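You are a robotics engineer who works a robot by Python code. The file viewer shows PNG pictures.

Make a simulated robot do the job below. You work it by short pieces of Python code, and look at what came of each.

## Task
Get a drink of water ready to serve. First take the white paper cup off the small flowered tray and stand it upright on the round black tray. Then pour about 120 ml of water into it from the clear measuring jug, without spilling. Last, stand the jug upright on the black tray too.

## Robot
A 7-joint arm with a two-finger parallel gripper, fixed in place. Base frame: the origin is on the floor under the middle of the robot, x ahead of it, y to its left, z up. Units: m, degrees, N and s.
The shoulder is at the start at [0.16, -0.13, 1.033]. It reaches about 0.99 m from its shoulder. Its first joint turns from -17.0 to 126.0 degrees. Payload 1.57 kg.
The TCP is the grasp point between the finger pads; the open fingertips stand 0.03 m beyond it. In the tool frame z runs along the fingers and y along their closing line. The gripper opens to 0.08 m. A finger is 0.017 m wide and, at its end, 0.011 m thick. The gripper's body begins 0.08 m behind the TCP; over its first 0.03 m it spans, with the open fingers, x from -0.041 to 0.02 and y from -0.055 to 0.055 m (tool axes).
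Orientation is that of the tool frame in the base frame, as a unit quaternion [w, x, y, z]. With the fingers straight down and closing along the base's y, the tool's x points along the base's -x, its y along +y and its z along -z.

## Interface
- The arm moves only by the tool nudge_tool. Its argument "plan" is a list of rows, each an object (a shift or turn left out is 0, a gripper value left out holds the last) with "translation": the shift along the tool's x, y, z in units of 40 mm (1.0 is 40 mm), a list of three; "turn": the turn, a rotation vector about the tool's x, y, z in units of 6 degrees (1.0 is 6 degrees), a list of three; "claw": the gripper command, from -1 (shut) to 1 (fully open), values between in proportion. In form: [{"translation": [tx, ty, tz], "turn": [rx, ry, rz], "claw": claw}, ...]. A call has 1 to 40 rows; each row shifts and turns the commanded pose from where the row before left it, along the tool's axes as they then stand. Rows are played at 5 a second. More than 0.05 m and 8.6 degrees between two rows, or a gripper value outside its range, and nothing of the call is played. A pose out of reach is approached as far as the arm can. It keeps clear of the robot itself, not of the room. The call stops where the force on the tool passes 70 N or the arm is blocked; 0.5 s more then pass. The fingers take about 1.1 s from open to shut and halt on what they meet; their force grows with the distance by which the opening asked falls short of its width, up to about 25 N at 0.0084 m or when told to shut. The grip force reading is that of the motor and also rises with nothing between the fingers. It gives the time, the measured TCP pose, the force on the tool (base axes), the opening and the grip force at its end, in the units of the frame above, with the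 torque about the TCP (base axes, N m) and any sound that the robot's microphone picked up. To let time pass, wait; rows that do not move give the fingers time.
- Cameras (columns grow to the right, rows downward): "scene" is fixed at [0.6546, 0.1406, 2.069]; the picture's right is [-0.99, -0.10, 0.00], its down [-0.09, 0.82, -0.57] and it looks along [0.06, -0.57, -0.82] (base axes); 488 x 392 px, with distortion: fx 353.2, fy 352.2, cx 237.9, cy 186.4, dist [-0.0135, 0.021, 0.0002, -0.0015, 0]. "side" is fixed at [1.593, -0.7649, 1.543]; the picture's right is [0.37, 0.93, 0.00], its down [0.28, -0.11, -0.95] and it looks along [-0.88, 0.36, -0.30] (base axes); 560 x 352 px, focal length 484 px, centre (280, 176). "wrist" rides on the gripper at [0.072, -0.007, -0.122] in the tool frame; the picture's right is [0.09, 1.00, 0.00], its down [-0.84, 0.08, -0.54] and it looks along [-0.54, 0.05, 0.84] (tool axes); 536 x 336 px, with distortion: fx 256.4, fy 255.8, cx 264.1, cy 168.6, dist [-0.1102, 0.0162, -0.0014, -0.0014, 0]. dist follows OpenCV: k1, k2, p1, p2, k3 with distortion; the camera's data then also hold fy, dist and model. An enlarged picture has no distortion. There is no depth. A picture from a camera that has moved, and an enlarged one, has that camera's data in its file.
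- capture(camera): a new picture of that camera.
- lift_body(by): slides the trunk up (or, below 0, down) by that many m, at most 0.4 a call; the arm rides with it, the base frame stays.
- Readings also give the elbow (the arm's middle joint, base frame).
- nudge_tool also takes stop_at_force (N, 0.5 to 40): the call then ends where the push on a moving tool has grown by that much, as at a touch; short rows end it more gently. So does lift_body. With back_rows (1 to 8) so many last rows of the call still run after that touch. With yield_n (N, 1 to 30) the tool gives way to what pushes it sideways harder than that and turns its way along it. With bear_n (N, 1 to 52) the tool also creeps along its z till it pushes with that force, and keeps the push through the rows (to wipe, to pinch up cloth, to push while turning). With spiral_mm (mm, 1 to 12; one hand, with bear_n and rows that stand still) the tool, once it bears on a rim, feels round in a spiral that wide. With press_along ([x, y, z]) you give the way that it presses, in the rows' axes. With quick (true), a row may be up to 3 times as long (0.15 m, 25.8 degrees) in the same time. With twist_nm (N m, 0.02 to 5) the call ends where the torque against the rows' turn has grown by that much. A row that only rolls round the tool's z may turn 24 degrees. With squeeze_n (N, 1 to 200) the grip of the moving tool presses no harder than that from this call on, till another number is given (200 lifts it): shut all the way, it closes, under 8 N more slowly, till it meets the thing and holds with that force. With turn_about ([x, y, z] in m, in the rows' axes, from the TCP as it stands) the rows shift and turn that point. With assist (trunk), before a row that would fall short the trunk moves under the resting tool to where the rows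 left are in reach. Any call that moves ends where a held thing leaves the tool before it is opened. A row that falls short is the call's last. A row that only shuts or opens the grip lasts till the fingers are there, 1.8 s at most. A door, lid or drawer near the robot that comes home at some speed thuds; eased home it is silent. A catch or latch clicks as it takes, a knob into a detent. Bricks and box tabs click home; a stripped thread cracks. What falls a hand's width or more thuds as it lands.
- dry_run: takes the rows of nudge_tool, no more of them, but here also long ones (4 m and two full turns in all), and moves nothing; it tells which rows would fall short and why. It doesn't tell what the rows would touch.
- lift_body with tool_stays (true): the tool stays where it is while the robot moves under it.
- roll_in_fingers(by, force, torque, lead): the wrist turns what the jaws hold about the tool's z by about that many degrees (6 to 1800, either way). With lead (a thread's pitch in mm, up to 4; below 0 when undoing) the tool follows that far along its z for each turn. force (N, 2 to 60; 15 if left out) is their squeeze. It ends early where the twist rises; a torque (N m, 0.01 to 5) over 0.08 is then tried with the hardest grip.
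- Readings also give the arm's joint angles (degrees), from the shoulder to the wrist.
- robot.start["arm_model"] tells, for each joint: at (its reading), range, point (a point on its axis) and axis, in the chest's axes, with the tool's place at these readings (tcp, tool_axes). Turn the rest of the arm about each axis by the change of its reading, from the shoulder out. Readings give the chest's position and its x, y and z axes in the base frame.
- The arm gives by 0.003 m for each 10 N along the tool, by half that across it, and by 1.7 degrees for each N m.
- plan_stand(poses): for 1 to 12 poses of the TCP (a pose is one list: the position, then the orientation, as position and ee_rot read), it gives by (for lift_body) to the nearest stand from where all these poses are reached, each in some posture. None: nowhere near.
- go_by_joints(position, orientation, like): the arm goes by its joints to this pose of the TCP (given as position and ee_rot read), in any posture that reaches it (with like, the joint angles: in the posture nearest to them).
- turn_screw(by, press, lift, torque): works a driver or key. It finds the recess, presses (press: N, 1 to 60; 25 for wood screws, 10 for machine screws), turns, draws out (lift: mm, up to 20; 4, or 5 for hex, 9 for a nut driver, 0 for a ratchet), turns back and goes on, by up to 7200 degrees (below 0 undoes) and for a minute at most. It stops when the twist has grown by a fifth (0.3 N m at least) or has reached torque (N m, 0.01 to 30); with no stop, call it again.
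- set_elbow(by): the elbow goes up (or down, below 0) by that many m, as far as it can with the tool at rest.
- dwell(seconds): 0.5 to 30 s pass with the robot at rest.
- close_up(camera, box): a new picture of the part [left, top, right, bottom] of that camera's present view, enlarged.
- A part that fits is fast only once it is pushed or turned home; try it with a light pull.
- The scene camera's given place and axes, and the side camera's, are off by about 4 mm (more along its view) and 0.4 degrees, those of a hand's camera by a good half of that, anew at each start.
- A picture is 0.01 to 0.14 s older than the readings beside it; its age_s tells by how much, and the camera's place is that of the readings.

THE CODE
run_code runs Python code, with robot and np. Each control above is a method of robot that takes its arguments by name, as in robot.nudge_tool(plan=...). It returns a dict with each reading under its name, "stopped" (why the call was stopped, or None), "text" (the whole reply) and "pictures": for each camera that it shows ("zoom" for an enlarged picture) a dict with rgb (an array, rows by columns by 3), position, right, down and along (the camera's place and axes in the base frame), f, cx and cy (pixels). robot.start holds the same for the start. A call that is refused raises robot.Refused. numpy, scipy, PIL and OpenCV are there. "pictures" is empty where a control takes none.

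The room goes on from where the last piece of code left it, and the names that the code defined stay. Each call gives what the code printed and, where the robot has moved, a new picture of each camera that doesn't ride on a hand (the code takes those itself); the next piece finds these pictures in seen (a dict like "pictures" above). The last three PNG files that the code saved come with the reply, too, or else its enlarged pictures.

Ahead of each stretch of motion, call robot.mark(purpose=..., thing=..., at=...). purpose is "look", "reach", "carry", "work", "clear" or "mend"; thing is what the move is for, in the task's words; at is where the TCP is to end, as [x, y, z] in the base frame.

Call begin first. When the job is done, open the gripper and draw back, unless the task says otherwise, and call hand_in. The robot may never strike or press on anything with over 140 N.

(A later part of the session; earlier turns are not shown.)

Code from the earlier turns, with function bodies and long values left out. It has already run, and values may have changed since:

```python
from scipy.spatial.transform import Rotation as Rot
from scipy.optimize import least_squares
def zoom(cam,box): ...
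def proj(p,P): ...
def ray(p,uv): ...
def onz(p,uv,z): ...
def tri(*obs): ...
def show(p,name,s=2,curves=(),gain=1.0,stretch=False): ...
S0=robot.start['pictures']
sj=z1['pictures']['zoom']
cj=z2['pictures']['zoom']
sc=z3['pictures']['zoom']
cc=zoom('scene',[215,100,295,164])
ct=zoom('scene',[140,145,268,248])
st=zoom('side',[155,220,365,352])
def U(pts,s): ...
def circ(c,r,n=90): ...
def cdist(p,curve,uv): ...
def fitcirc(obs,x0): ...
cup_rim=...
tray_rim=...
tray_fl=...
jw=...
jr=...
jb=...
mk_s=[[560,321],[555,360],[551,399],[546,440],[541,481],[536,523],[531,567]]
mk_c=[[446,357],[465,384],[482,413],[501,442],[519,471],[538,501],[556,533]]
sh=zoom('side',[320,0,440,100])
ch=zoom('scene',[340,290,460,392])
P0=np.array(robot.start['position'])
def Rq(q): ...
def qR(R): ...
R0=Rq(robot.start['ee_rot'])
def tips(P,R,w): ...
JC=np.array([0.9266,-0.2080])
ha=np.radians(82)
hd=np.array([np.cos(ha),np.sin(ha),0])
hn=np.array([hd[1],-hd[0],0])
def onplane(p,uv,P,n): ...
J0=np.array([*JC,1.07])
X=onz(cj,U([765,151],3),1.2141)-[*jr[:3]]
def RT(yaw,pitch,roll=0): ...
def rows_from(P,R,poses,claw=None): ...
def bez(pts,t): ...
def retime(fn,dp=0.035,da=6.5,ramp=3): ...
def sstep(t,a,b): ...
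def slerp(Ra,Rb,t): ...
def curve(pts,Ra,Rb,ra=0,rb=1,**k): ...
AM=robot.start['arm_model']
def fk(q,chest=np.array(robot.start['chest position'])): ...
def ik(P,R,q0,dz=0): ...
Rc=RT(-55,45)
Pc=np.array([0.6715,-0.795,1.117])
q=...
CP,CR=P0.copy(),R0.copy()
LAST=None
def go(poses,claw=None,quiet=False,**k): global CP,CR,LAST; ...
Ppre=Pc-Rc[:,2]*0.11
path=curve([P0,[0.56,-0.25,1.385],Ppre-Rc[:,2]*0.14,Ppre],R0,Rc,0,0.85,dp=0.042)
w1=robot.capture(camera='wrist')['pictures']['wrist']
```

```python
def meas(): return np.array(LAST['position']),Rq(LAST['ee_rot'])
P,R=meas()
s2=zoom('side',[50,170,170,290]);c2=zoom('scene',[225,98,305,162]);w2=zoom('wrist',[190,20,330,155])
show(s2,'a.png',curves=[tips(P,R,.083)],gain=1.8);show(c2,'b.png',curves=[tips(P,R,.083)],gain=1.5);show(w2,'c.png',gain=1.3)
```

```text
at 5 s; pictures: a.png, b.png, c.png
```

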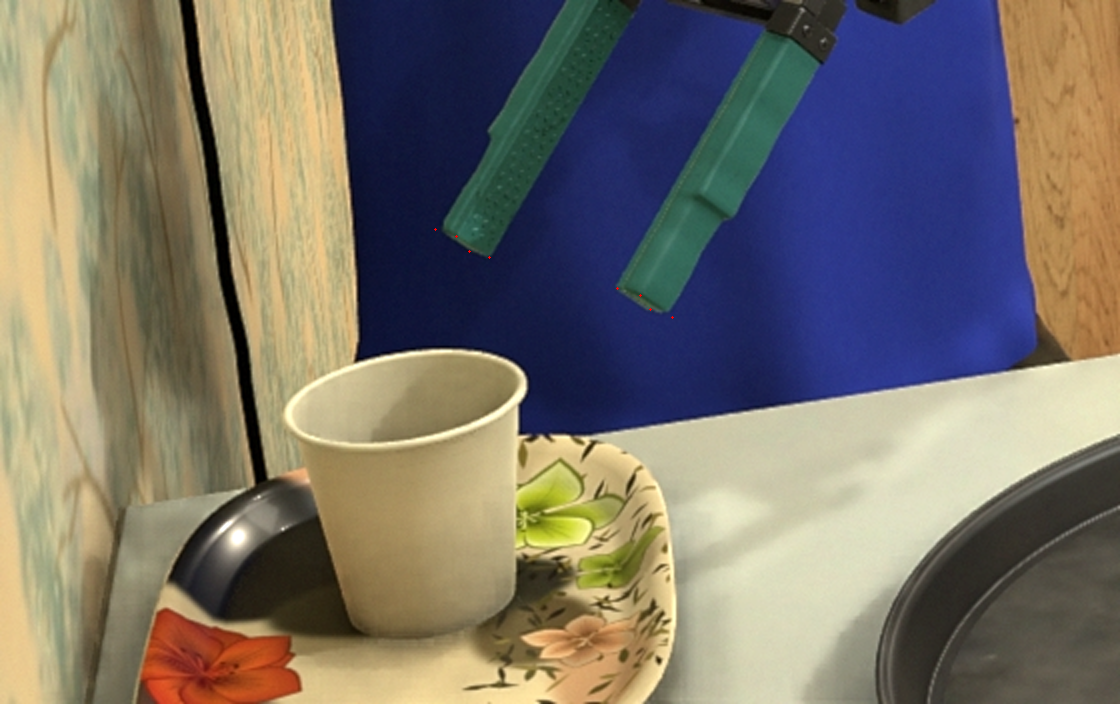

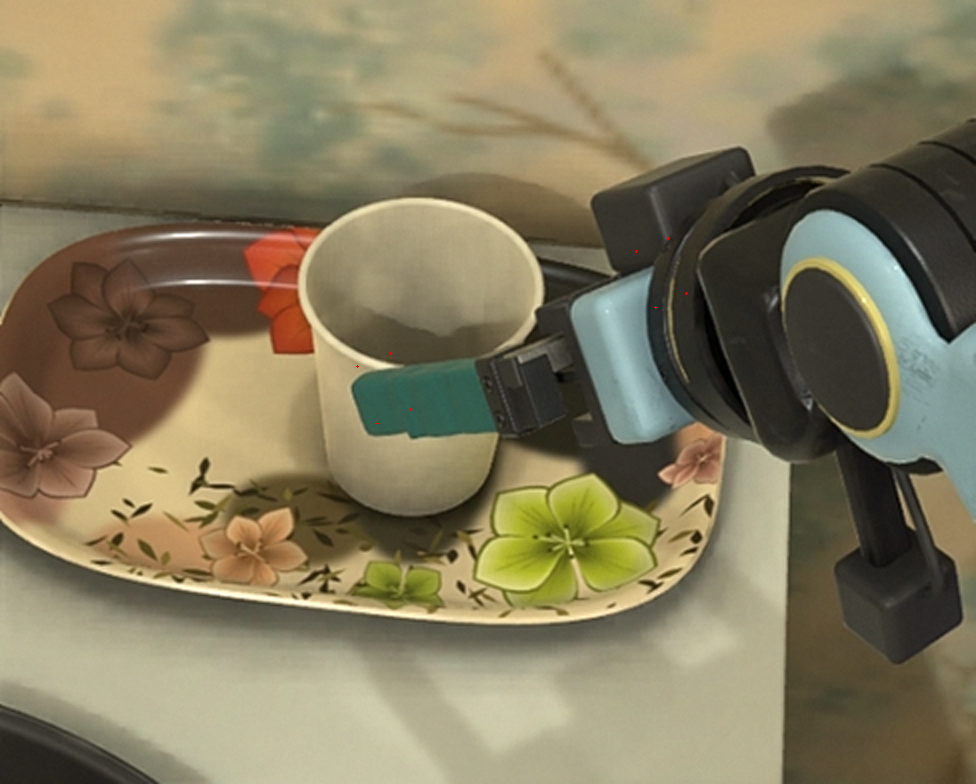

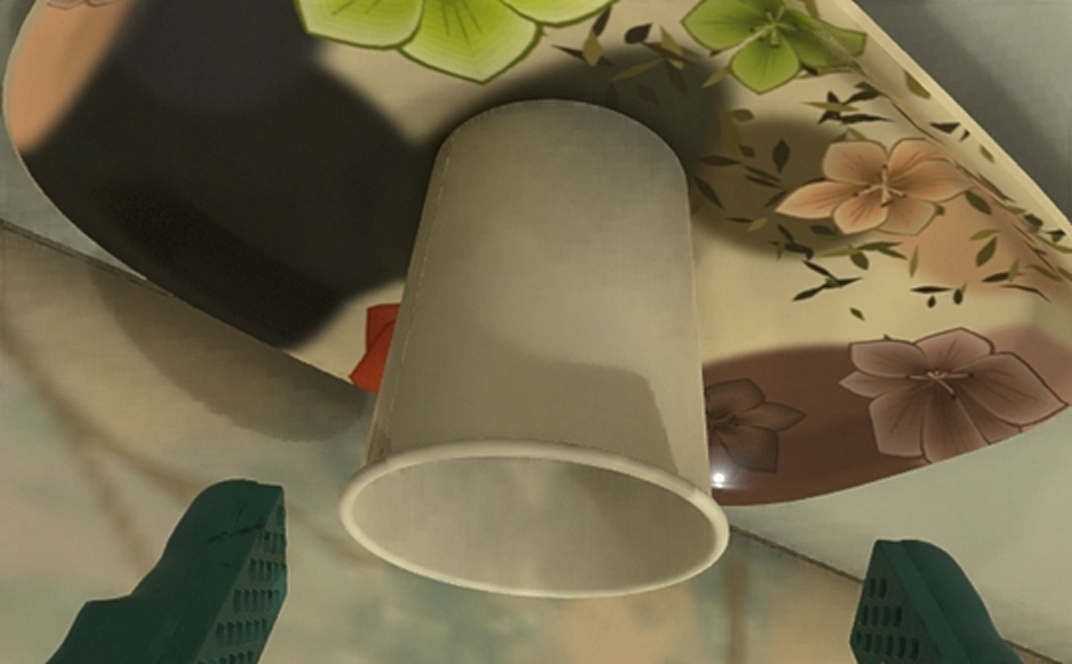

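```python
CAL={k:np.zeros(6) for k in('scene','side','wrist')}
def cal(p,name,x=None):
    x=CAL[name] if x is None else x
    A=np.c_[p['right'],p['down'],p['along']];q=dict(p)
    q['position']=p['position']+A@x[:3];B=A@Rot.from_rotvec(x[3:]).as_matrix()
    q['right'],q['down'],q['along']=B.T;return q
tracks=[
 [('scene',cc,U([915,236],2)),('side',sc,U([225,297],2)),('wrist',w1,U([232,100],2))],
 [('wrist',S0['wrist'],U([587,256],2)),('side',sj,U([455,110],2))],
 [('scene',cc,U([248,302],2)),('side',sc,U([388,592],2)),('wrist',w2,U([718,417],2))],
 [('scene',cc,U([375,525],2)),('side',sc,U([730,444],2)),('wrist',w2,U([882,189],2))],
 [('scene',cc,U([688,517],2)),('side',sc,U([665,312],2)),('wrist',w1,U([478,18],2))],
 [('scene',cc,U([521,560],2)),('wrist',w2,U([770,25],2))],
 [('scene',cc,U([163,428],2)),('wrist',w2,U([936,377],2))],
 [('scene',cc,U([280,445],2)),('side',sc,U([625,516],2)),('wrist',w2,U([857,314],2))],
 [('scene',cc,U([543,261],2)),('side',sc,U([536,180],2))],
 [('scene',ct,U([403,540],2)),('side',st,U([800,326],2))],
 [('scene',ct,U([350,429],2)),('side',st,U([700,405],2))],
 [('scene',ct,U([322,228],2)),('side',st,U([428,525],2))]]
for a,b in list(zip(mk_s,mk_c))[::2]: tracks.append([('scene',cj,U(b,3)),('side',sj,U(a,2))])
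def res(x):
    C={'scene':x[:6],'side':x[6:12],'wrist':x[12:18]};hw=x[18];out=[(hw-0.041)/0.002]
    for k,s in (('scene',1),('side',1),('wrist',.55)):
        out+=list(C[k]/(s*np.array([.0025,.0025,.004,.004,.004,.004])))
    for t in tracks:
        obs=[(cal(p,n,C[n]),uv) for n,p,uv in t];X=tri(*obs)[0]
        for p,uv in obs: out+=list((proj(p,X)[0]-uv)/1.0)
    def kn(n,p,Pp,Rr,l,uv,s=1.0): out.extend((proj(cal(p,n,C[n]),Pp+Rr@np.array(l))[0]-U(uv,2))/s)
    kn('wrist',w2,P,R,[.0085,-hw,.03],[284,486],2);kn('wrist',w2,P,R,[.0085,hw,.03],[876,541],2);kn('wrist',w2,P,R,[-.0085,hw,.03],[851,640],2)
    kn('side',s2,P,R,[.0085,-hw,.03],[489,257],1.5);kn('side',s2,P,R,[-.0085,hw,.03],[617,287],1.5)
    kn('side',sh,P0,R0,[.0085,hw,.03],[607,637],1.5);kn('side',sh,P0,R0,[-.0085,-hw,.03],[451,653],1.5)
    kn('scene',c2,P,R,[-.0085,hw+.007,.03],[354,385],3)
    return np.array(out)
rr=least_squares(res,np.r_[np.zeros(18),.041],x_scale=0.001)
print(rr.x[:18].reshape(3,6),rr.x[18],np.round(rr.fun,1))
CAL={'scene':rr.x[:6],'side':rr.x[6:12],'wrist':rr.x[12:18]}
cc_,sc_,ct_,st_,cj_,sj_,w2_=cal(cc,'scene'),cal(sc,'side'),cal(ct,'scene'),cal(st,'side'),cal(cj,'scene'),cal(sj,'side'),cal(w2,'wrist')
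for t in tracks: print(tri(*[(cal(p,n),uv) for n,p,uv in t])[0])
cup_rim,e=fitcirc([(cc_,U([[420,260],[545,172],[666,266],[545,350]],2)),(sc_,U([[403,200],[580,126],[669,162],[490,234]],2)),(w2_,U([[340,510],[729,532],[555,596],[510,445]],2))],cup_rim);print('cup rim',cup_rim,e)
cup_bot,e=fitcirc([(cc_,U([[535,491],[480,478],[590,474],[458,457]],2)),(sc_,U([[535,441],[485,432],[600,431],[645,405]],2)),(w2_,U([[440,152],[480,114],[555,99],[640,120],[683,165]],2))],[*cup_rim[:2],1.072,.027]);print('cup bot',cup_bot,e)
tray_fl,e=fitcirc([(ct_,U([[124,415],[510,104],[848,390],[250,190]],2)),(st_,U([[94,385],[570,135],[1022,365],[250,203]],2))],tray_fl);print('tray floor',tray_fl,e)
jw,e=fitcirc([(cj_,U([[504,695],[765,449],[966,640],[700,887]],3)),(sj_,U([[344,467],[460,415],[667,512],[570,567],[400,537]],2))],jw);print('water',jw,e)
jr,e=fitcirc([(cj_,U([[328,510],[357,393],[408,317],[380,665],[580,753],[800,688],[900,573],[933,430]],3)),(sj_,U([[520,106],[620,121],[700,152],[737,195],[690,239],[600,249],[500,240]],2))],jr);print('jug rim',jr,e)
jb,e=fitcirc([(cj_,U([[735,942],[640,918],[900,890],[978,770]],3)),(sj_,U([[338,575],[400,633],[530,663],[620,650],[655,615]],2))],jb);print('jug bot',jb,e)
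print('spout',tri((cj_,U([765,151],3)),(sj_,U([319,186],2))))
print('handle end',tri((cj_,U([585,1085],3)),(sj_,U([757,465],2))))
MK=np.array([tri((cj_,U(b,3)),(sj_,U(a,2)))[0] for a,b in zip(mk_s,mk_c)]);print(MK,np.linalg.norm(MK[:,:2]-jr[:2],axis=1))
```

```text
[[ 0.0014 -0.0005 -0.0012  0.0029  0.0013  0.0015]
 [-0.001  -0.0003  0.0042 -0.001  -0.     -0.0012]
 [-0.0036  0.0012 -0.0003 -0.0015 -0.0005 -0.0024]] 0.04088124664855844 [-0.1  0.5 -0.2 -0.3  0.7  0.3  0.4 -0.4 -0.1  1.  -0.2 -0.  -0.3 -2.6  0.8 -0.2 -0.7 -0.2 -1.1 -0.1  0.2  0.9  1.3 -0.7  0.9  0.5  0.4 -1.4  0.3
 -0.  -0.1  0.8  0.4 -0.7  0.5 -0.4 -0.3 -0.2 -0.4  0.1 -1.1  0.2 -0.3 -0.3 -0.1  0.3 -0.3  0.1  1.3 -1.1  2.5  0.2 -0.9  0.7 -0.9  0.1 -0.7  0.
 -0.   0.5 -0.8  0.1 -0.2  0.   0.   0.4 -0.5  0.6  0.2 -0.1  0.1 -0.2 -0.1 -0.6  0.8 -1.4 -0.8  0.3 -0.2  0.3  0.   0.1 -0.   0.  -0.   0.   0.
 -0.1 -0.1  0.2 -0.1  0.1 -0.  -0.7 -0.5  0.4 -1.2 -0.3  1.  -0.1 -0.5 -0.8 -0.5 -0.  -0.1  0.6  0.   0.8 -1.6]
[ 0.5504 -0.8992  1.0706]
[0.5509 0.049  1.0693]
[ 0.7638 -0.8445  1.0736]
[ 0.7148 -0.7529  1.074 ]
[ 0.6183 -0.7667  1.0734]
[ 0.6685 -0.7418  1.0742]
[ 0.7845 -0.7872  1.0741]
[ 0.7471 -0.7833  1.0743]
[ 0.6692 -0.7975  1.1475]
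[ 0.8572 -0.4188  1.0746]
[ 0.8906 -0.4716  1.0743]
[ 0.9239 -0.5772  1.0758]
[ 0.9774 -0.2396  1.1912]
[ 0.9759 -0.2388  1.1652]
[ 0.9743 -0.2381  1.1371]
[ 0.9726 -0.2368  1.1068]
cup rim [ 0.6692 -0.7973  1.1483  0.0369] [ 0.3  0.5 -0.1  0.8 -0.5  0.2  0.7  0.9 -0.3 -1.1  0.8  0.1]
cup bot [ 0.6696 -0.7975  1.0746  0.0258] [ 0.6  0.9  0.7  0.2 -0.5  0.2  0.3 -0.1 -0.  -0.2 -0.4  0.  -0.8]
tray floor [ 0.8338 -0.5005  1.0754  0.1602] [ 0.2  0.5  0.2 -0.2 -0.2  0.  -0.1 -0.3]
water [ 0.9261 -0.2119  1.1055  0.0504] [-0.2 -0.3 -0.2 -0.2 -0.5  1.4  0.   0.2  1.1]
jug rim [ 0.9252 -0.2104  1.2145  0.06  ] [ 0.3  0.3  0.2  0.6 -0.6  1.2  0.5 -1.1  0.3  0.5 -0.1 -1.6  0.6  0.  -0.4]
jug bot [ 0.9252 -0.2109  1.071   0.0501] [-0.7 -0.7  1.4 -0.7  0.1 -0.1 -0.3  0.5  0.5]
spout (array([ 0.9143, -0.2818,  1.2163]), [array([ 1.2, -1.1]), array([1.5, 0.4])])
handle end (array([ 0.9374, -0.1189,  1.1017]), [array([-1. ,  0.8]), array([-1.3, -0.2])])
[[ 0.9774 -0.2396  1.1912]
 [ 0.9766 -0.2394  1.1783]
 [ 0.9759 -0.2388  1.1652]
 [ 0.9751 -0.2385  1.1512]
 [ 0.9743 -0.2381  1.1371]
 [ 0.9734 -0.2375  1.1224]
 [ 0.9726 -0.2368  1.1068]] [0.0597 0.059  0.0581 0.0572 0.0564 0.0553 0.0542]
at 5 s; pictures: none, as the robot has not moved
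```

```python
CP,CR=meas()
Pc=np.array([0.6693,-0.7974,1.118])
robot.mark(purpose='reach',thing='white paper cup',at=Pc.tolist())
path=curve([CP,Pc-Rc[:,2]*0.08,Pc-Rc[:,2]*0.04,Pc],CR,Rc,0,0.4,dp=0.02,ramp=2)
r=go(path,quiet=True)
if r['stopped'] is None and np.linalg.norm(np.array(r['position'])-Pc)<0.003:
    r=go([(CP,CR)],claw=-1,squeeze_n=4)
w=cal(robot.capture(camera='wrist')['pictures']['wrist'],'wrist')
show(w,'a.png',curves=[circ(cup_rim[:3],cup_rim[3]),circ(cup_bot[:3],cup_bot[3])],gain=1.3)
s=cal(zoom('side',[40,200,160,310]),'side');show(s,'b.png',curves=[circ(cup_rim[:3],cup_rim[3]),circ(cup_bot[:3],cup_bot[3])],gain=1.6)
```

```text
err mm [-0.6 -1.4  1.5] deg [-0.2   0.06  0.14] stopped None
time: 9.2
position: [0.6686, -0.7988, 1.1196]
ee_rot: [0.338, 0.425, 0.821, -0.177]
force: [0.3, 0.2, 0.0]
mean force: [-0.05, 0.05, 0.14]
wrist_torque: [0.01, -0.03, -0.02]
grip_width: 0.0633
grasp_force: 3.4
joint angles: [49.3, 46.9, -6.8, 49.6, 4.3, 38.8, 0.7]
elbow: [0.3684, -0.3739, 1.2803]
joints allow a turn about the tool's z of: [190.0, -200.0]
trunk travel left (down, up): [-0.608, 0.182]
chest position: [0.1604, -0.0012, 1.0332]
chest axes: [[1.0, 0.0, -0.0005], [0.0, 1.0, 0.0005], [0.0005, -0.0005, 1.0]]
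err mm [-0.7 -1.4  1.6] deg [0.01 0.24 0.18] stopped None
at 9 s; pictures: scene, side, a.png, b.png
```

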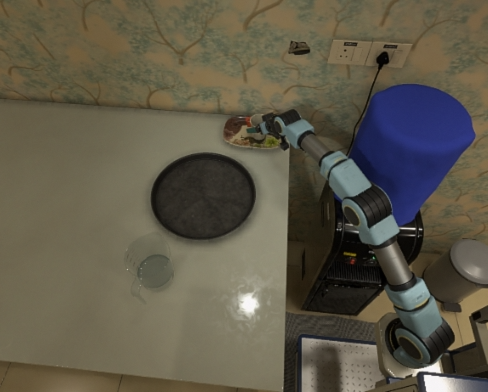

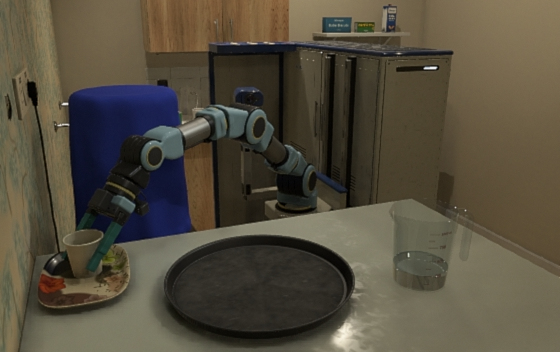

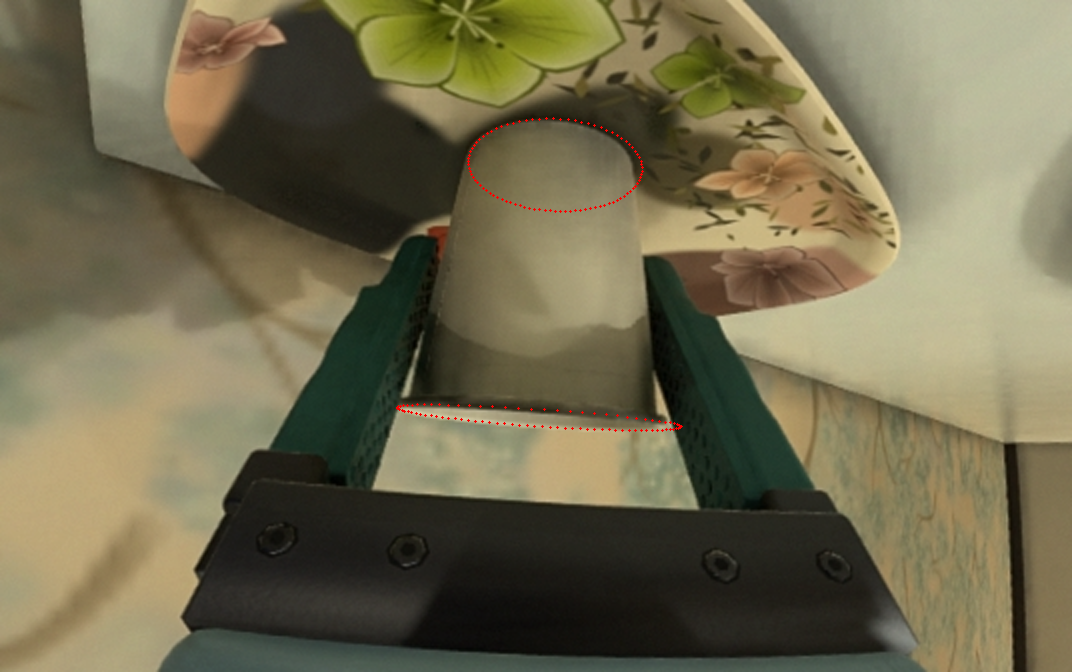

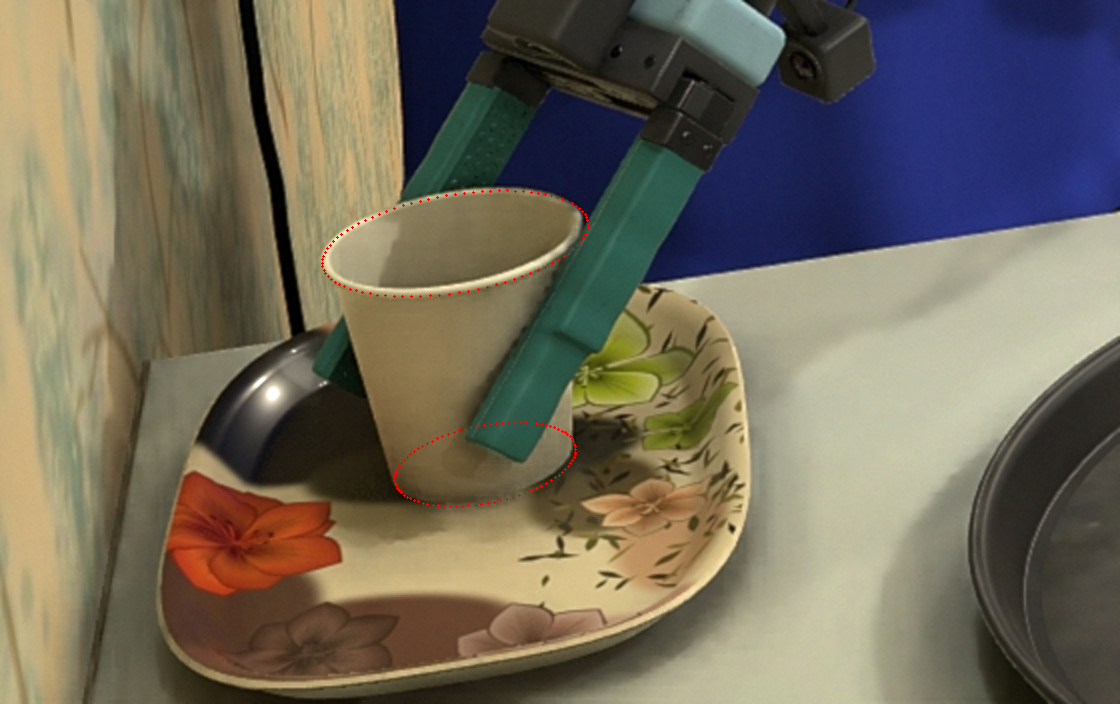

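```python
JC=np.array([0.9253,-0.2107,1.0705]);JY=-7.8
def RJ(yaw,tilt=0): return Rot.from_euler('ZX',[yaw,tilt],degrees=True).as_matrix()
GRIP=np.array([0,0.093,0.080]);LIP=np.array([0,-0.072,0.144])
qn=np.array(LAST['joint angles'])
for pitch in (35,45):
    G=RT(0,pitch);q=qn
    poses=[('cup',np.array([0.79,-0.572,1.12]),RT(-35,45)),('grasp',JC+RJ(JY)@GRIP,RJ(JY)@G)]
    for t,h in ((30,1.25),(60,1.175),(78,1.162)):
        Rj=RJ(-22,t);lip=np.array([0.79,-0.572,h])+RJ(-22)@[0,0.012,0]
        poses.append((t,lip+Rj@(GRIP-LIP),Rj@G))
    poses.append(('set',np.array([0.855,-0.432,1.075])+RJ(-20)@GRIP,RJ(-20)@G))
    for n,p,r in poses:
        q,e,pts=ik(p,r,q);print(pitch,n,p,q.round(0),round(e,1),pts[3],pts[5])
    print(robot.plan_stand(poses=[list(p)+qR(r) for n,p,r in poses])['text'])
```

```text
35 cup [ 0.79  -0.572  1.12 ] [35. 34. -1. 73.  1. 28. -1.] 0.0 [ 0.3716 -0.2769  1.3466] [ 0.6597 -0.4807  1.2791]
35 grasp [ 0.9379 -0.1186  1.1505] [-12.  32. -13.  77.  -9.  18.  20.] 0.0 [ 0.4039 -0.0884  1.3543] [ 0.7553 -0.0936  1.2795]
35 30 [ 0.86   -0.3987  1.2771] [33. 26.  9. 70. 33. 32. -8.] 0.0 [ 0.3386 -0.2392  1.3806] [ 0.6649 -0.3894  1.3888]
35 60 [ 0.8462 -0.433   1.2859] [ 50.  29.  23.  72.  63.  37. -18.] 0.0 [ 0.319  -0.2944  1.3683] [ 0.6334 -0.4675  1.3504]
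35 78 [ 0.8308 -0.471   1.3101] [ 57.  33.  28.  70.  75.  43. -16.] 0.0 [ 0.3096 -0.3267  1.355 ] [ 0.6126 -0.519   1.3369]
35 set [ 0.8868 -0.3446  1.155 ] [ -0.  30. -23.  82.  25.  16. -15.] 0.0 [ 0.3914 -0.1453  1.3659] [ 0.7136 -0.2816  1.284 ]
by: 0.1
45 cup [ 0.79  -0.572  1.12 ] [35. 34. -1. 73.  1. 28. -1.] 0.0 [ 0.3716 -0.2769  1.3466] [ 0.6597 -0.4807  1.2791]
45 grasp [ 0.9379 -0.1186  1.1505] [ -5.  35.  -3.  66. -11.  35.  17.] 0.0 [ 0.4227 -0.1115  1.3415] [ 0.7803 -0.097   1.3096]
45 30 [ 0.86   -0.3987  1.2771] [35. 31. 13. 57. 24. 48. -1.] 0.0 [ 0.3613 -0.2619  1.3598] [ 0.6827 -0.4128  1.4148]
45 60 [ 0.8462 -0.433   1.2859] [51. 35. 26. 61. 50. 49. -7.] 0.0 [ 0.3364 -0.3218  1.3442] [ 0.647  -0.5011  1.3654]
45 78 [ 0.8308 -0.471   1.3101] [58. 39. 32. 59. 62. 54. -6.] 0.0 [ 0.3251 -0.3585  1.325 ] [ 0.625  -0.5557  1.3432]
45 set [ 0.8868 -0.3446  1.155 ] [11. 31. -8. 72.  2. 32.  3.] 0.0 [ 0.3976 -0.1814  1.3578] [ 0.7373 -0.2902  1.3141]
by: 0.1
at 9 s; pictures: scene, side
```

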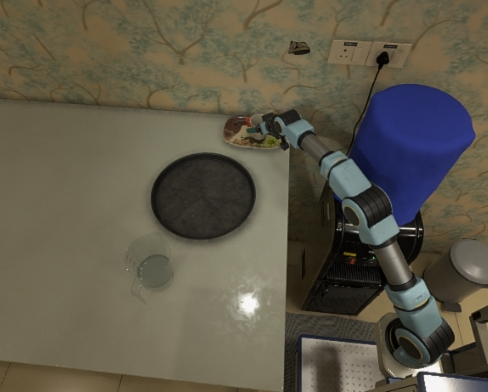

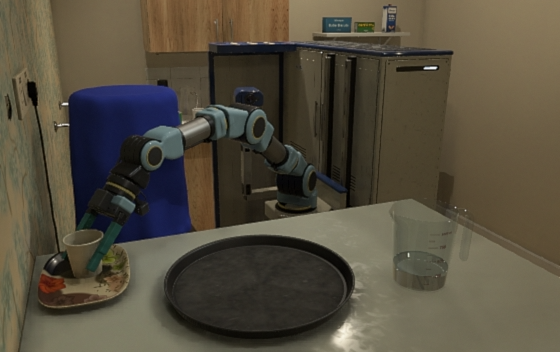

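```python
Pg,Rg=meas();CP,CR=Pg.copy(),Rg.copy()
Pp=np.array([0.79,-0.572,Pg[2]+0.001]);Rp=Rot.from_euler('z',20,degrees=True).as_matrix()@Rg
robot.mark(purpose='carry',thing='white paper cup',at=Pp.tolist())
up=np.array([0,0,1.])
path=curve([Pg,Pg+up*.05,Pg+up*.10,Pp+up*.10,Pp+up*.05,Pp+up*.007],Pg,Rp,0.15,0.85,dp=0.028,ramp=3)
print(np.array([p for p,_ in path]))
r=go(path)
s=cal(zoom('side',[170,215,290,325]),'side');P,R=meas()
show(s,'b.png',curves=[circ([*P[:2],1.1483+P[2]-Pg[2]],cup_rim[3]),circ([*P[:2],1.075],cup_bot[3])],gain=1.8)
w=cal(robot.capture(camera='wrist')['pictures']['wrist'],'wrist');show(w,'a.png',gain=1.3)
```

```text
Traceback (most recent call last):
  File "code7", line 39, in curve
    def curve(pts,Ra,Rb,ra=0,rb=1,**k): return retime(lambda t:(bez(pts,t),slerp(Ra,Rb,sstep(t,ra,rb))),**k)
                                               ~~~~~~^^^^^^^^^^^^^^^^^^^^^^^^^^^^^^^^^^^^^^^^^^^^^^^^^^^^^^^
  File "code7", line 31, in retime
    ts=np.linspace(0,1,400);ps=[fn(t) for t in ts]
                                ~~^^^
  File "code7", line 39, in <lambda>
    def curve(pts,Ra,Rb,ra=0,rb=1,**k): return retime(lambda t:(bez(pts,t),slerp(Ra,Rb,sstep(t,ra,rb))),**k)
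                                                                           ~~~~~^^^^^^^^^^^^^^^^^^^^^^
  File "code7", line 38, in slerp
    def slerp(Ra,Rb,t): return Ra@Rot.from_rotvec(Rot.from_matrix(Ra.T@Rb).as_rotvec()*t).as_matrix()
                                                  ~~~~~~~~~~~~~~~^^^^^^^^^
ValueError: Expected `matrix` to have shape (3, 3) or (N, 3, 3), got (3,)
at 9 s; pictures: none, as the robot has not moved
```

```python
path=curve([Pg,Pg+up*.05,Pg+up*.10,Pp+up*.10,Pp+up*.05,Pp+up*.007],Rg,Rp,0.15,0.85,dp=0.028,ramp=3)
r=go(path)
s=cal(zoom('side',[170,215,290,325]),'side');P,R=meas()
show(s,'b.png',curves=[circ([*P[:2],1.1483+P[2]-Pg[2]],cup_rim[3]),circ([*P[:2],1.0746+P[2]-Pg[2]],cup_bot[3])],gain=1.8)
w=cal(robot.capture(camera='wrist')['pictures']['wrist'],'wrist');show(w,'a.png',gain=1.3)
```

```text
time: 12.9
position: [0.7907, -0.5709, 1.1299]
ee_rot: [0.365, 0.28, 0.88, -0.116]
force: [0.1, -0.2, -0.3]
wrist_torque: [-0.01, -0.03, -0.02]
grip_width: 0.0587
grasp_force: 2.2
joint angles: [33.8, 33.6, -1.7, 71.8, 1.5, 29.5, -0.7]
elbow: [0.3725, -0.2737, 1.3488]
joints allow a turn about the tool's z of: [210.0, -210.0]
trunk travel left (down, up): [-0.608, 0.182]
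chest position: [0.1605, -0.0009, 1.0332]
chest axes: [[1.0, 0.0001, -0.0005], [-0.0001, 1.0, 0.0002], [0.0005, -0.0002, 1.0]]
err mm [0.7 1.1 2.3] deg [ 0.05 -0.28 -0.48] stopped None
at 13 s; pictures: scene, side, b.png, a.png
```

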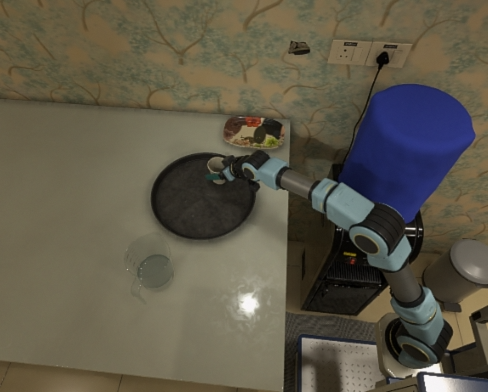

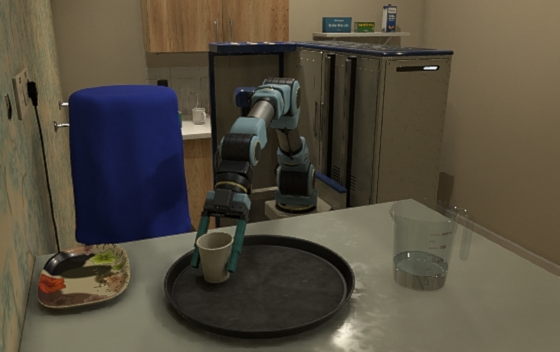

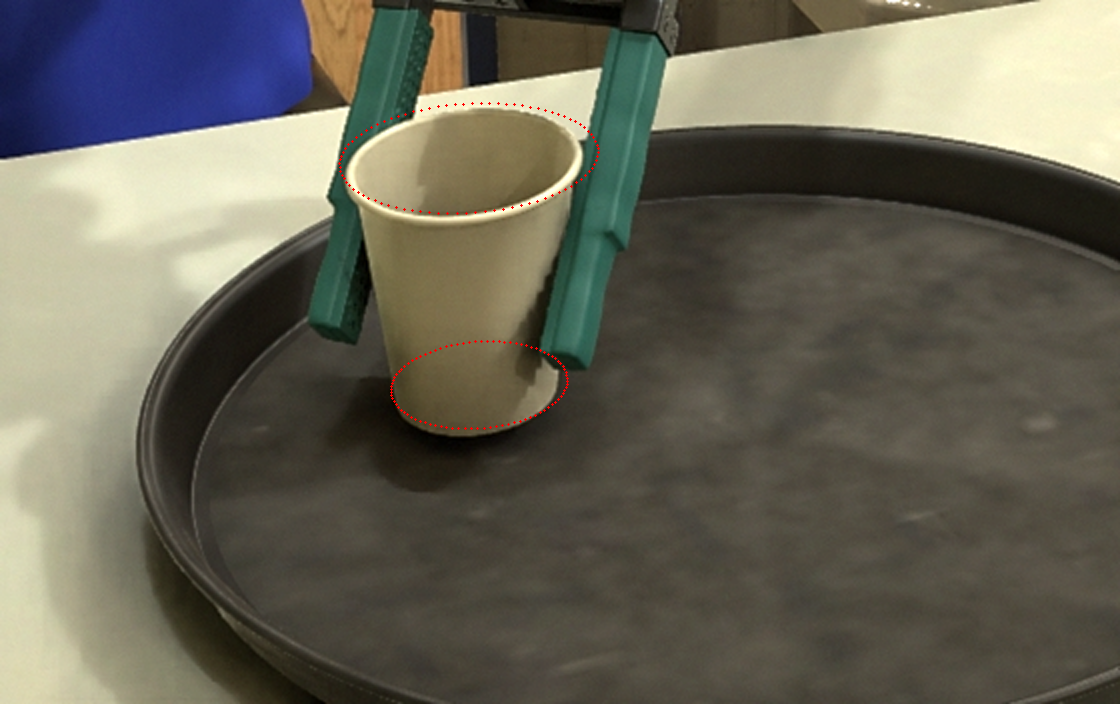

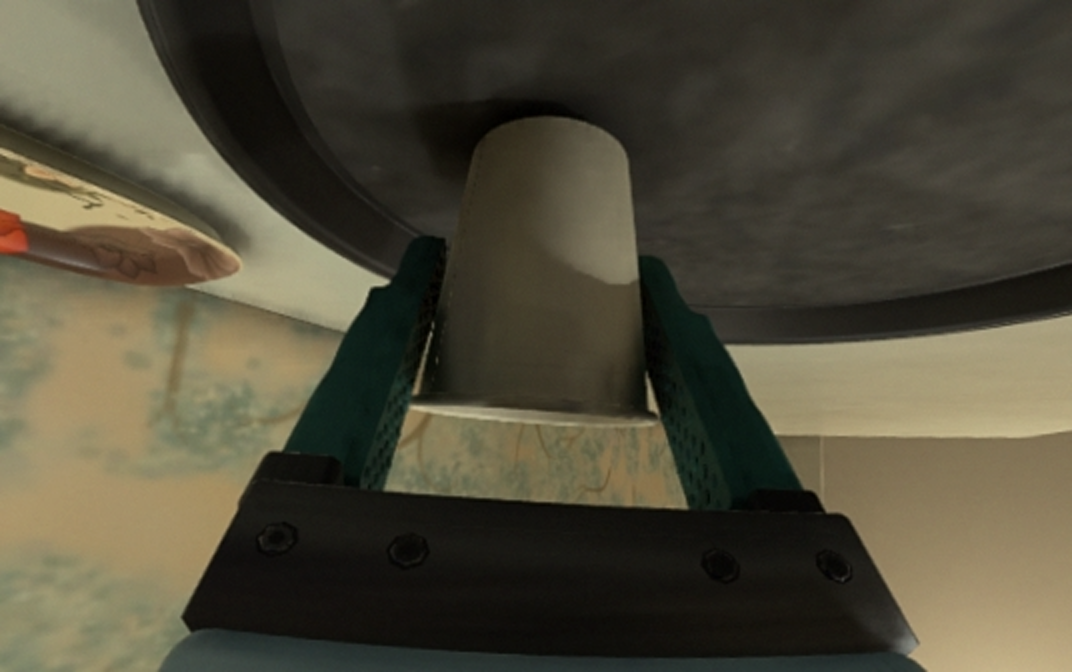

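```python
CP,CR=meas()
tgt=np.array([*CP[:2],1.1205])
r=go([(CP+(tgt-CP)*f,CR) for f in(.45,.8,1)])
if abs(r['position'][2]-1.1205)<0.002:
    robot.mark(purpose='clear',thing='white paper cup',at=(tgt-CR[:,2]*0.10).tolist())
    r=go([(CP,CR)],claw=1)
s=cal(zoom('side',[170,215,290,325]),'side');P,R=meas()
cv=[circ([*P[:2],1.149],cup_rim[3]),circ([*P[:2],1.075],cup_bot[3])]
show(s,'b.png',curves=cv,gain=1.8)
w=cal(robot.capture(camera='wrist')['pictures']['wrist'],'wrist');show(w,'a.png',curves=cv,gain=1.3)
```

```text
time: 14.6
position: [0.7926, -0.5715, 1.119]
ee_rot: [0.365, 0.28, 0.88, -0.116]
force: [-0.1, -0.3, 0.9]
wrist_torque: [0.01, 0.0, -0.01]
grip_width: 0.058
grasp_force: 3.5
joint angles: [33.8, 34.0, -1.7, 72.8, 1.5, 28.2, -0.6]
elbow: [0.3719, -0.2742, 1.3455]
joints allow a turn about the tool's z of: [210.0, -210.0]
trunk travel left (down, up): [-0.608, 0.182]
chest position: [0.1604, -0.0009, 1.0332]
chest axes: [[1.0, 0.0, -0.0005], [0.0, 1.0, 0.0002], [0.0005, -0.0002, 1.0]]
err mm [ 1.9 -0.6 -1.5] deg [0. 0. 0.] stopped None
time: 15.4
position: [0.7922, -0.5718, 1.1189]
ee_rot: [0.364, 0.278, 0.881, -0.115]
force: [-0.8, 0.4, -0.6]
mean force: [0.01, -0.23, 0.57]
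wrist_torque: [-0.02, -0.01, 0.01]
grip_width: 0.08
grasp_force: 0.0
joint angles: [33.9, 34.0, -1.7, 72.8, 1.5, 28.2, -0.7]
elbow: [0.3721, -0.275, 1.3462]
joints allow a turn about the tool's z of: [210.0, -210.0]
trunk travel left (down, up): [-0.608, 0.182]
chest position: [0.1605, -0.001, 1.0332]
chest axes: [[1.0, 0.0, -0.0005], [0.0, 1.0, 0.0002], [0.0005, -0.0002, 1.0]]
err mm [ 1.5 -0.9 -1.6] deg [0.06 0.14 0.26] stopped None
at 15 s; pictures: scene, side, b.png, a.png
```

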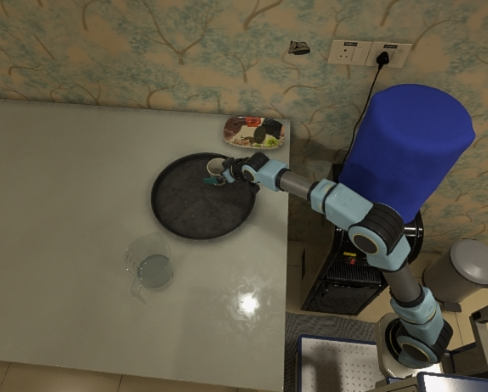

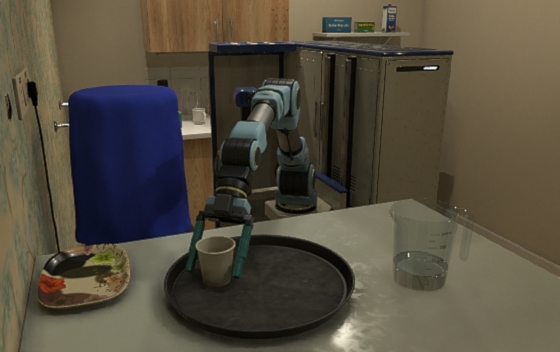

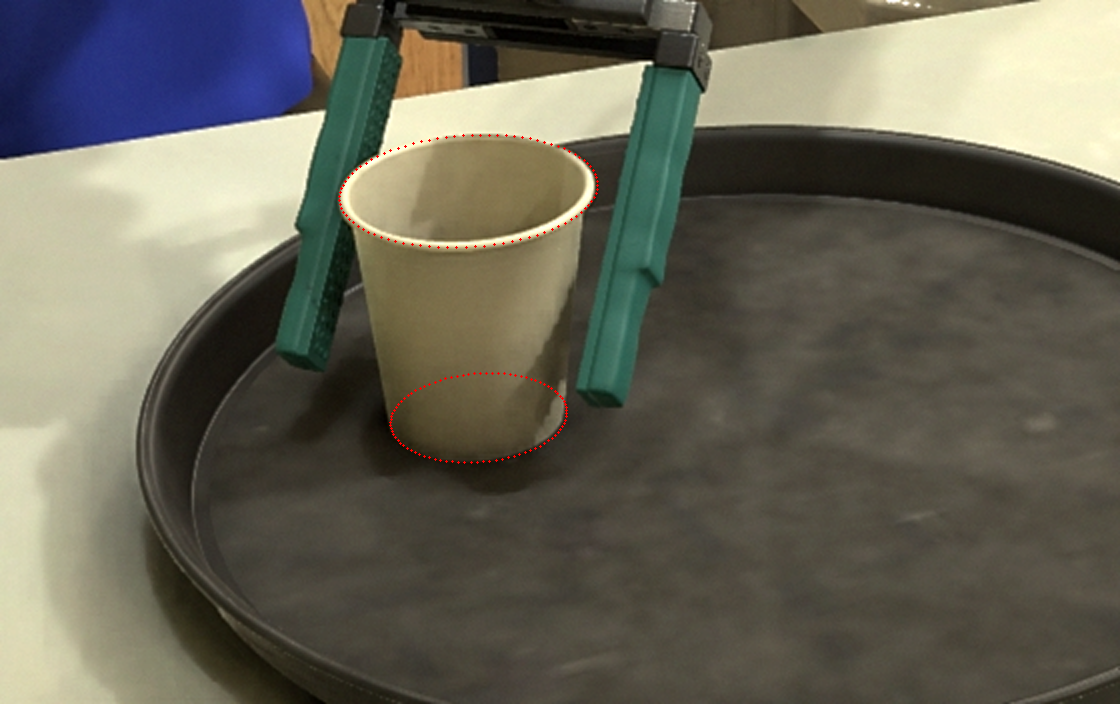

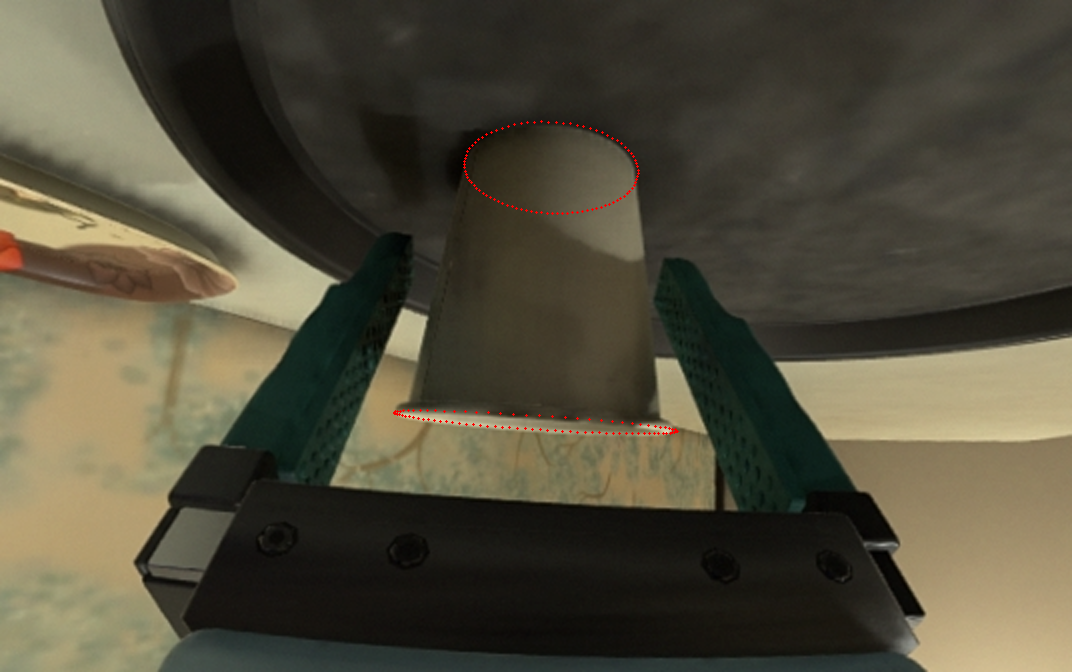

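```python
CP,CR=meas();CUP=np.array([0.7925,-0.572,1.075])
G=RT(0,42);Rh=RJ(JY)@G;Ph=JC+RJ(JY)@GRIP;Hpre=Ph-Rh[:,2]*0.095
z0=CR[:,2];A=CP-z0*0.06
Pa,Ra=CP.copy(),CR.copy()
def fn(t):
    if t<0.12: return Pa+(A-Pa)*t/0.12,Ra
    u=(t-0.12)/0.88
    return bez([A,A-z0*0.10,[0.71,-0.33,1.29],Hpre-Rh[:,2]*0.15+[0,0.02,0],Hpre-Rh[:,2]*0.07,Hpre],u),slerp(Ra,Rh,sstep(u,0.08,0.8))
path=retime(fn,dp=0.036,ramp=3)
claws=[1 if i<8 else max(-0.2,1-(i-7)*0.2) for i in range(len(path))]
def hand(P,R,w):
    L=[[x,s*(w/2+t),z] for x in(-.0085,.0085) for s in(-1,1) for z in np.linspace(-.08,.03,23) for t in (0,.011 if z>0 else .016)]
    L+=[[x,y,-.08] for x in(-.041,.02) for y in np.linspace(-.055,.055,7)]+[[x,y,-.115] for x in(.06,.095) for y in(-.025,.01)]
    return P+np.array(L)@R.T
def dcone(X,c,r0,r1,h):
    z=X[:,2]-c[2];rr=np.linalg.norm(X[:,:2]-c[:2],axis=1)-(r0+(r1-r0)*np.clip(z/h,0,1))
    return np.where(z>h,np.hypot(np.maximum(rr,0),z-h),rr).min()
for (p,r),c in zip(path+[(Ph,Rh)],claws+[-.2]):
    X=hand(p,r,(c+1)*.04);print(p,round(c,1),round(dcone(X,CUP,.026,.037,.075),3),round(dcone(X,JC,.051,.061,.145),3))
print(robot.dry_run(plan=rows_from(CP,CR,path+[(Ph,Rh)]))['text'])
```

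```text
[ 0.7872 -0.5683  1.1251] 1 0.005 0.259
[ 0.7771 -0.5612  1.1374] 1 0.005 0.257
[ 0.7621 -0.5507  1.1559] 1 0.006 0.255
[ 0.7441 -0.5331  1.1797] 1 0.019 0.251
[ 0.7329 -0.5073  1.2   ] 1 0.043 0.236
[ 0.7266 -0.4776  1.2167] 1 0.067 0.216
[ 0.7237 -0.4459  1.2307] 1 0.091 0.194
[ 0.7232 -0.4131  1.2425] 1 0.116 0.17
[ 0.7245 -0.3799  1.2525] 0.8 0.145 0.15
[ 0.7275 -0.3463  1.2609] 0.6 0.176 0.131
[ 0.732  -0.3125  1.2679] 0.4 0.209 0.116
[ 0.738  -0.2787  1.2734] 0.2 0.243 0.104
[ 0.7455 -0.245   1.2774] 0.0 0.277 0.096
[ 0.755  -0.2116  1.2795] -0.2 0.312 0.091
[ 0.7669 -0.1789  1.2791] -0.2 0.342 0.088
[ 0.7822 -0.148   1.2752] -0.2 0.371 0.078
[ 0.8028 -0.1219  1.2655] -0.2 0.395 0.065
[ 0.8286 -0.1076  1.2479] -0.2 0.407 0.046
[ 0.8486 -0.1064  1.2314] -0.2 0.403 0.03
[ 0.8616 -0.108   1.2199] -0.2 0.398 0.022
[ 0.868  -0.109   1.2141] -0.2 0.395 0.019
[ 0.9379 -0.1186  1.1505] -0.2 0.379 0.004
every row is in reach
at 15 s; pictures: scene, side
```

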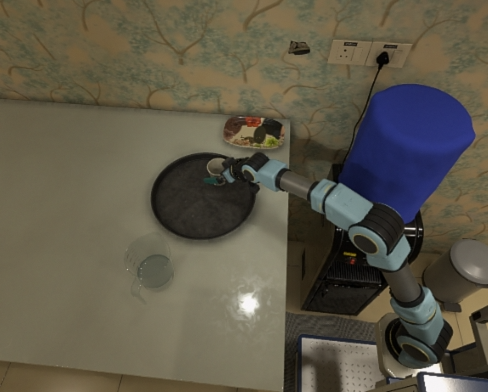

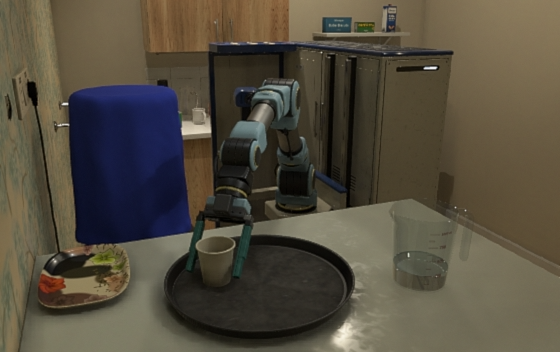

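```python
A=CP-z0*0.095
r=go(curve([CP,A],CR,CR,dp=0.03,ramp=1),quiet=True)
robot.mark(purpose='reach',thing='clear measuring jug',at=Ph.tolist())
path=curve([A,[0.72,-0.36,1.27],Hpre-Rh[:,2]*0.12+[0,0.01,0],Hpre-Rh[:,2]*0.06,Hpre],CR,Rh,0,0.8,dp=0.038,ramp=3)
claws=[1 if i<3 else max(-0.2,1-(i-2)*0.2) for i in range(len(path))]
print(min(dcone(hand(p,r,(c+1)*.04),JC,.051,.061,.145) for (p,r),c in zip(path,claws)),min(dcone(hand(p,r,(c+1)*.04),CUP,.026,.037,.075) for (p,r),c in zip(path,claws)))
r=go(path,claws,squeeze_n=200)
def handle_pts(C,Rj): return C+np.array([[0,0.0915+(z-.035)*.036+d,z] for z in np.linspace(.03,.115,18) for d in(-.006,.006)])@Rj.T
cv=[handle_pts(JC,RJ(JY)),circ(jr[:3],jr[3]),circ(jb[:3],jb[3])]
w3=cal(robot.capture(camera='wrist')['pictures']['wrist'],'wrist');show(w3,'a.png',curves=cv,gain=1.3)
w4=cal(zoom('wrist',[120,0,340,200]),'wrist');show(w4,'b.png',stretch=True)
```

```text
err mm [-2.4986 -1.5084 -0.5899] deg [-0.09 -0.08 -0.13] stopped None
0.018610869947321494 0.031660731260142155
time: 20.7
position: [0.8656, -0.1079, 1.2134]
ee_rot: [0.407, 0.063, 0.911, -0.028]
force: [-0.1, 0.2, 0.4]
wrist_torque: [0.02, 0.0, -0.03]
grip_width: 0.0318
grasp_force: 0.1
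joint angles: [-0.6, 21.4, 5.7, 79.6, -21.5, 33.4, 25.9]
elbow: [0.3401, -0.1239, 1.3934]
joints allow a turn about the tool's z of: [150.0, -220.0]
trunk travel left (down, up): [-0.608, 0.182]
chest position: [0.1607, 0.0004, 1.0318]
chest axes: [[1.0, 0.0001, -0.0005], [-0.0001, 1.0, -0.0002], [0.0005, 0.0002, 1.0]]
err mm [-2.376   1.0791 -0.6674] deg [-0.   -0.15 -0.11] stopped None
at 21 s; pictures: scene, side, a.png, b.png
```

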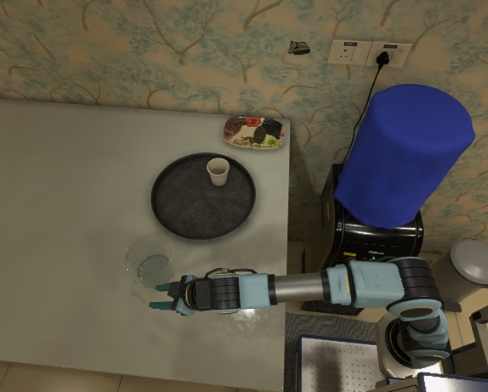

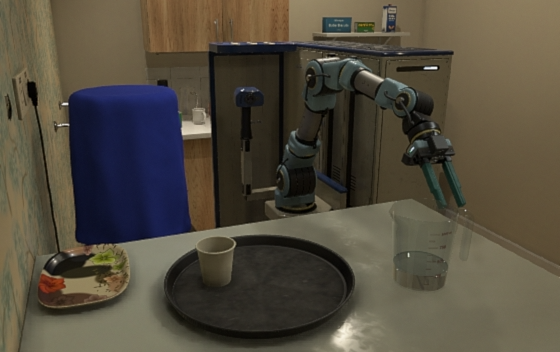

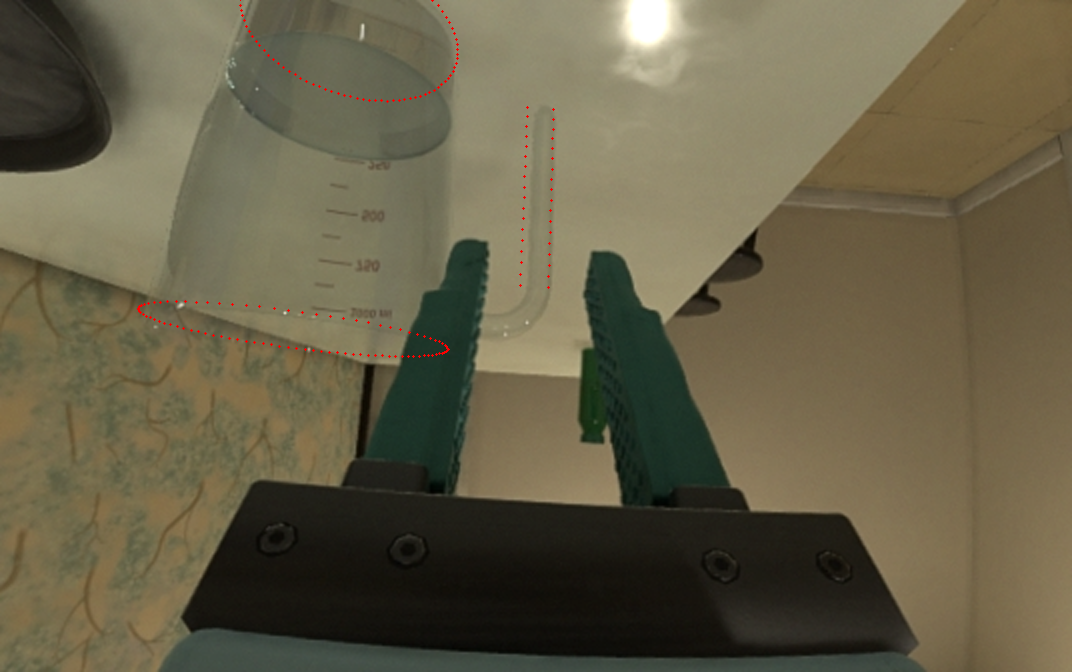

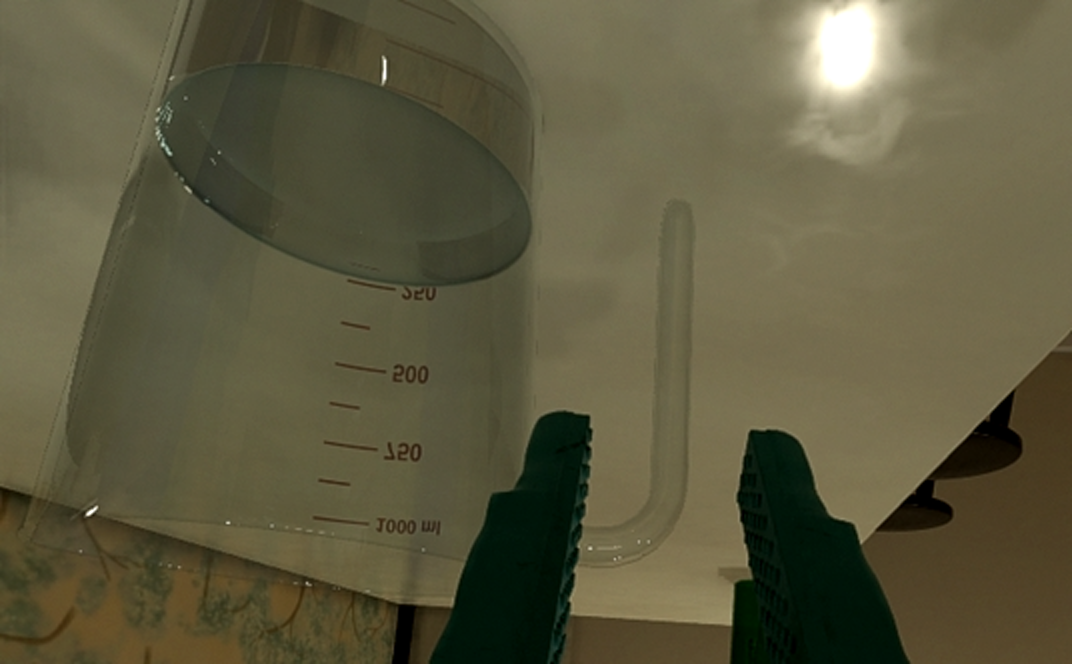

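```python
Rj0=RJ(JY)
for nm,uv in dict(end=[678,200],a=[660,240],b=[694,240],c=[655,370],d=[691,370],e=[650,480],f=[688,480],arm_lo=[600,527],arm_hi=[600,567],wall=[537,330],spout=[20,540]).items():
    print(nm,Rj0.T@(onplane(w4,U(uv,2),JC,Rj0[:,0])-JC))
mk_w=[[313,518],[318,481],[324,443],[329,403],[335,364],[341,323],[347,281]]
for a,b,c in zip(mk_s,mk_c,mk_w): print(tri((cj_,U(b,3)),(sj_,U(a,2)),(w4,U(c,2))))
ce=cal(zoom('scene',[188,146,248,196]),'scene');se=cal(zoom('side',[175,228,260,292]),'side')
cv=[circ([*CUP[:2],1.149],.0369),circ(CUP,.0258)]
show(ce,'a.png',curves=cv[:1],gain=1.4);show(se,'b.png',curves=cv,gain=1.8)
```

```text
end [-0.      0.0934  0.0288]
a [0.     0.0891 0.0421]
b [-0.     0.099  0.041]
c [-0.      0.0905  0.082 ]
d [-0.      0.1007  0.081 ]
e [-0.      0.0914  0.1141]
f [0.     0.1019 0.1132]
arm_lo [-0.      0.0787  0.1285]
arm_hi [-0.      0.0796  0.1396]
wall [-0.      0.0563  0.0733]
spout [ 0.     -0.0718  0.1447]
(array([ 0.9776, -0.239 ,  1.192 ]), [array([-0.7,  0.2]), array([ 1.5, -1.1]), array([-1.8, -1.5])])
(array([ 0.9769, -0.2388,  1.1791]), [array([-1. ,  0.3]), array([ 1.4, -1.2]), array([-1.9, -1.6])])
(array([ 0.9763, -0.2382,  1.1659]), [array([-1. ,  0.3]), array([ 1.3, -1.1]), array([-1.9, -1.5])])
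(array([ 0.9754, -0.2379,  1.1519]), [array([-1. ,  0.3]), array([ 1.1, -1. ]), array([-1.7, -1.4])])
(array([ 0.9747, -0.2375,  1.1378]), [array([-1.1,  0.3]), array([ 1.2, -1. ]), array([-1.8, -1.6])])
(array([ 0.9738, -0.237 ,  1.1231]), [array([-1.1,  0.3]), array([ 1.2, -0.9]), array([-1.9, -1.6])])
(array([ 0.9731, -0.2364,  1.1076]), [array([-1. , -0.1]), array([ 1.3, -1. ]), array([-1.6, -1.8])])
at 21 s; pictures: a.png, b.png
```

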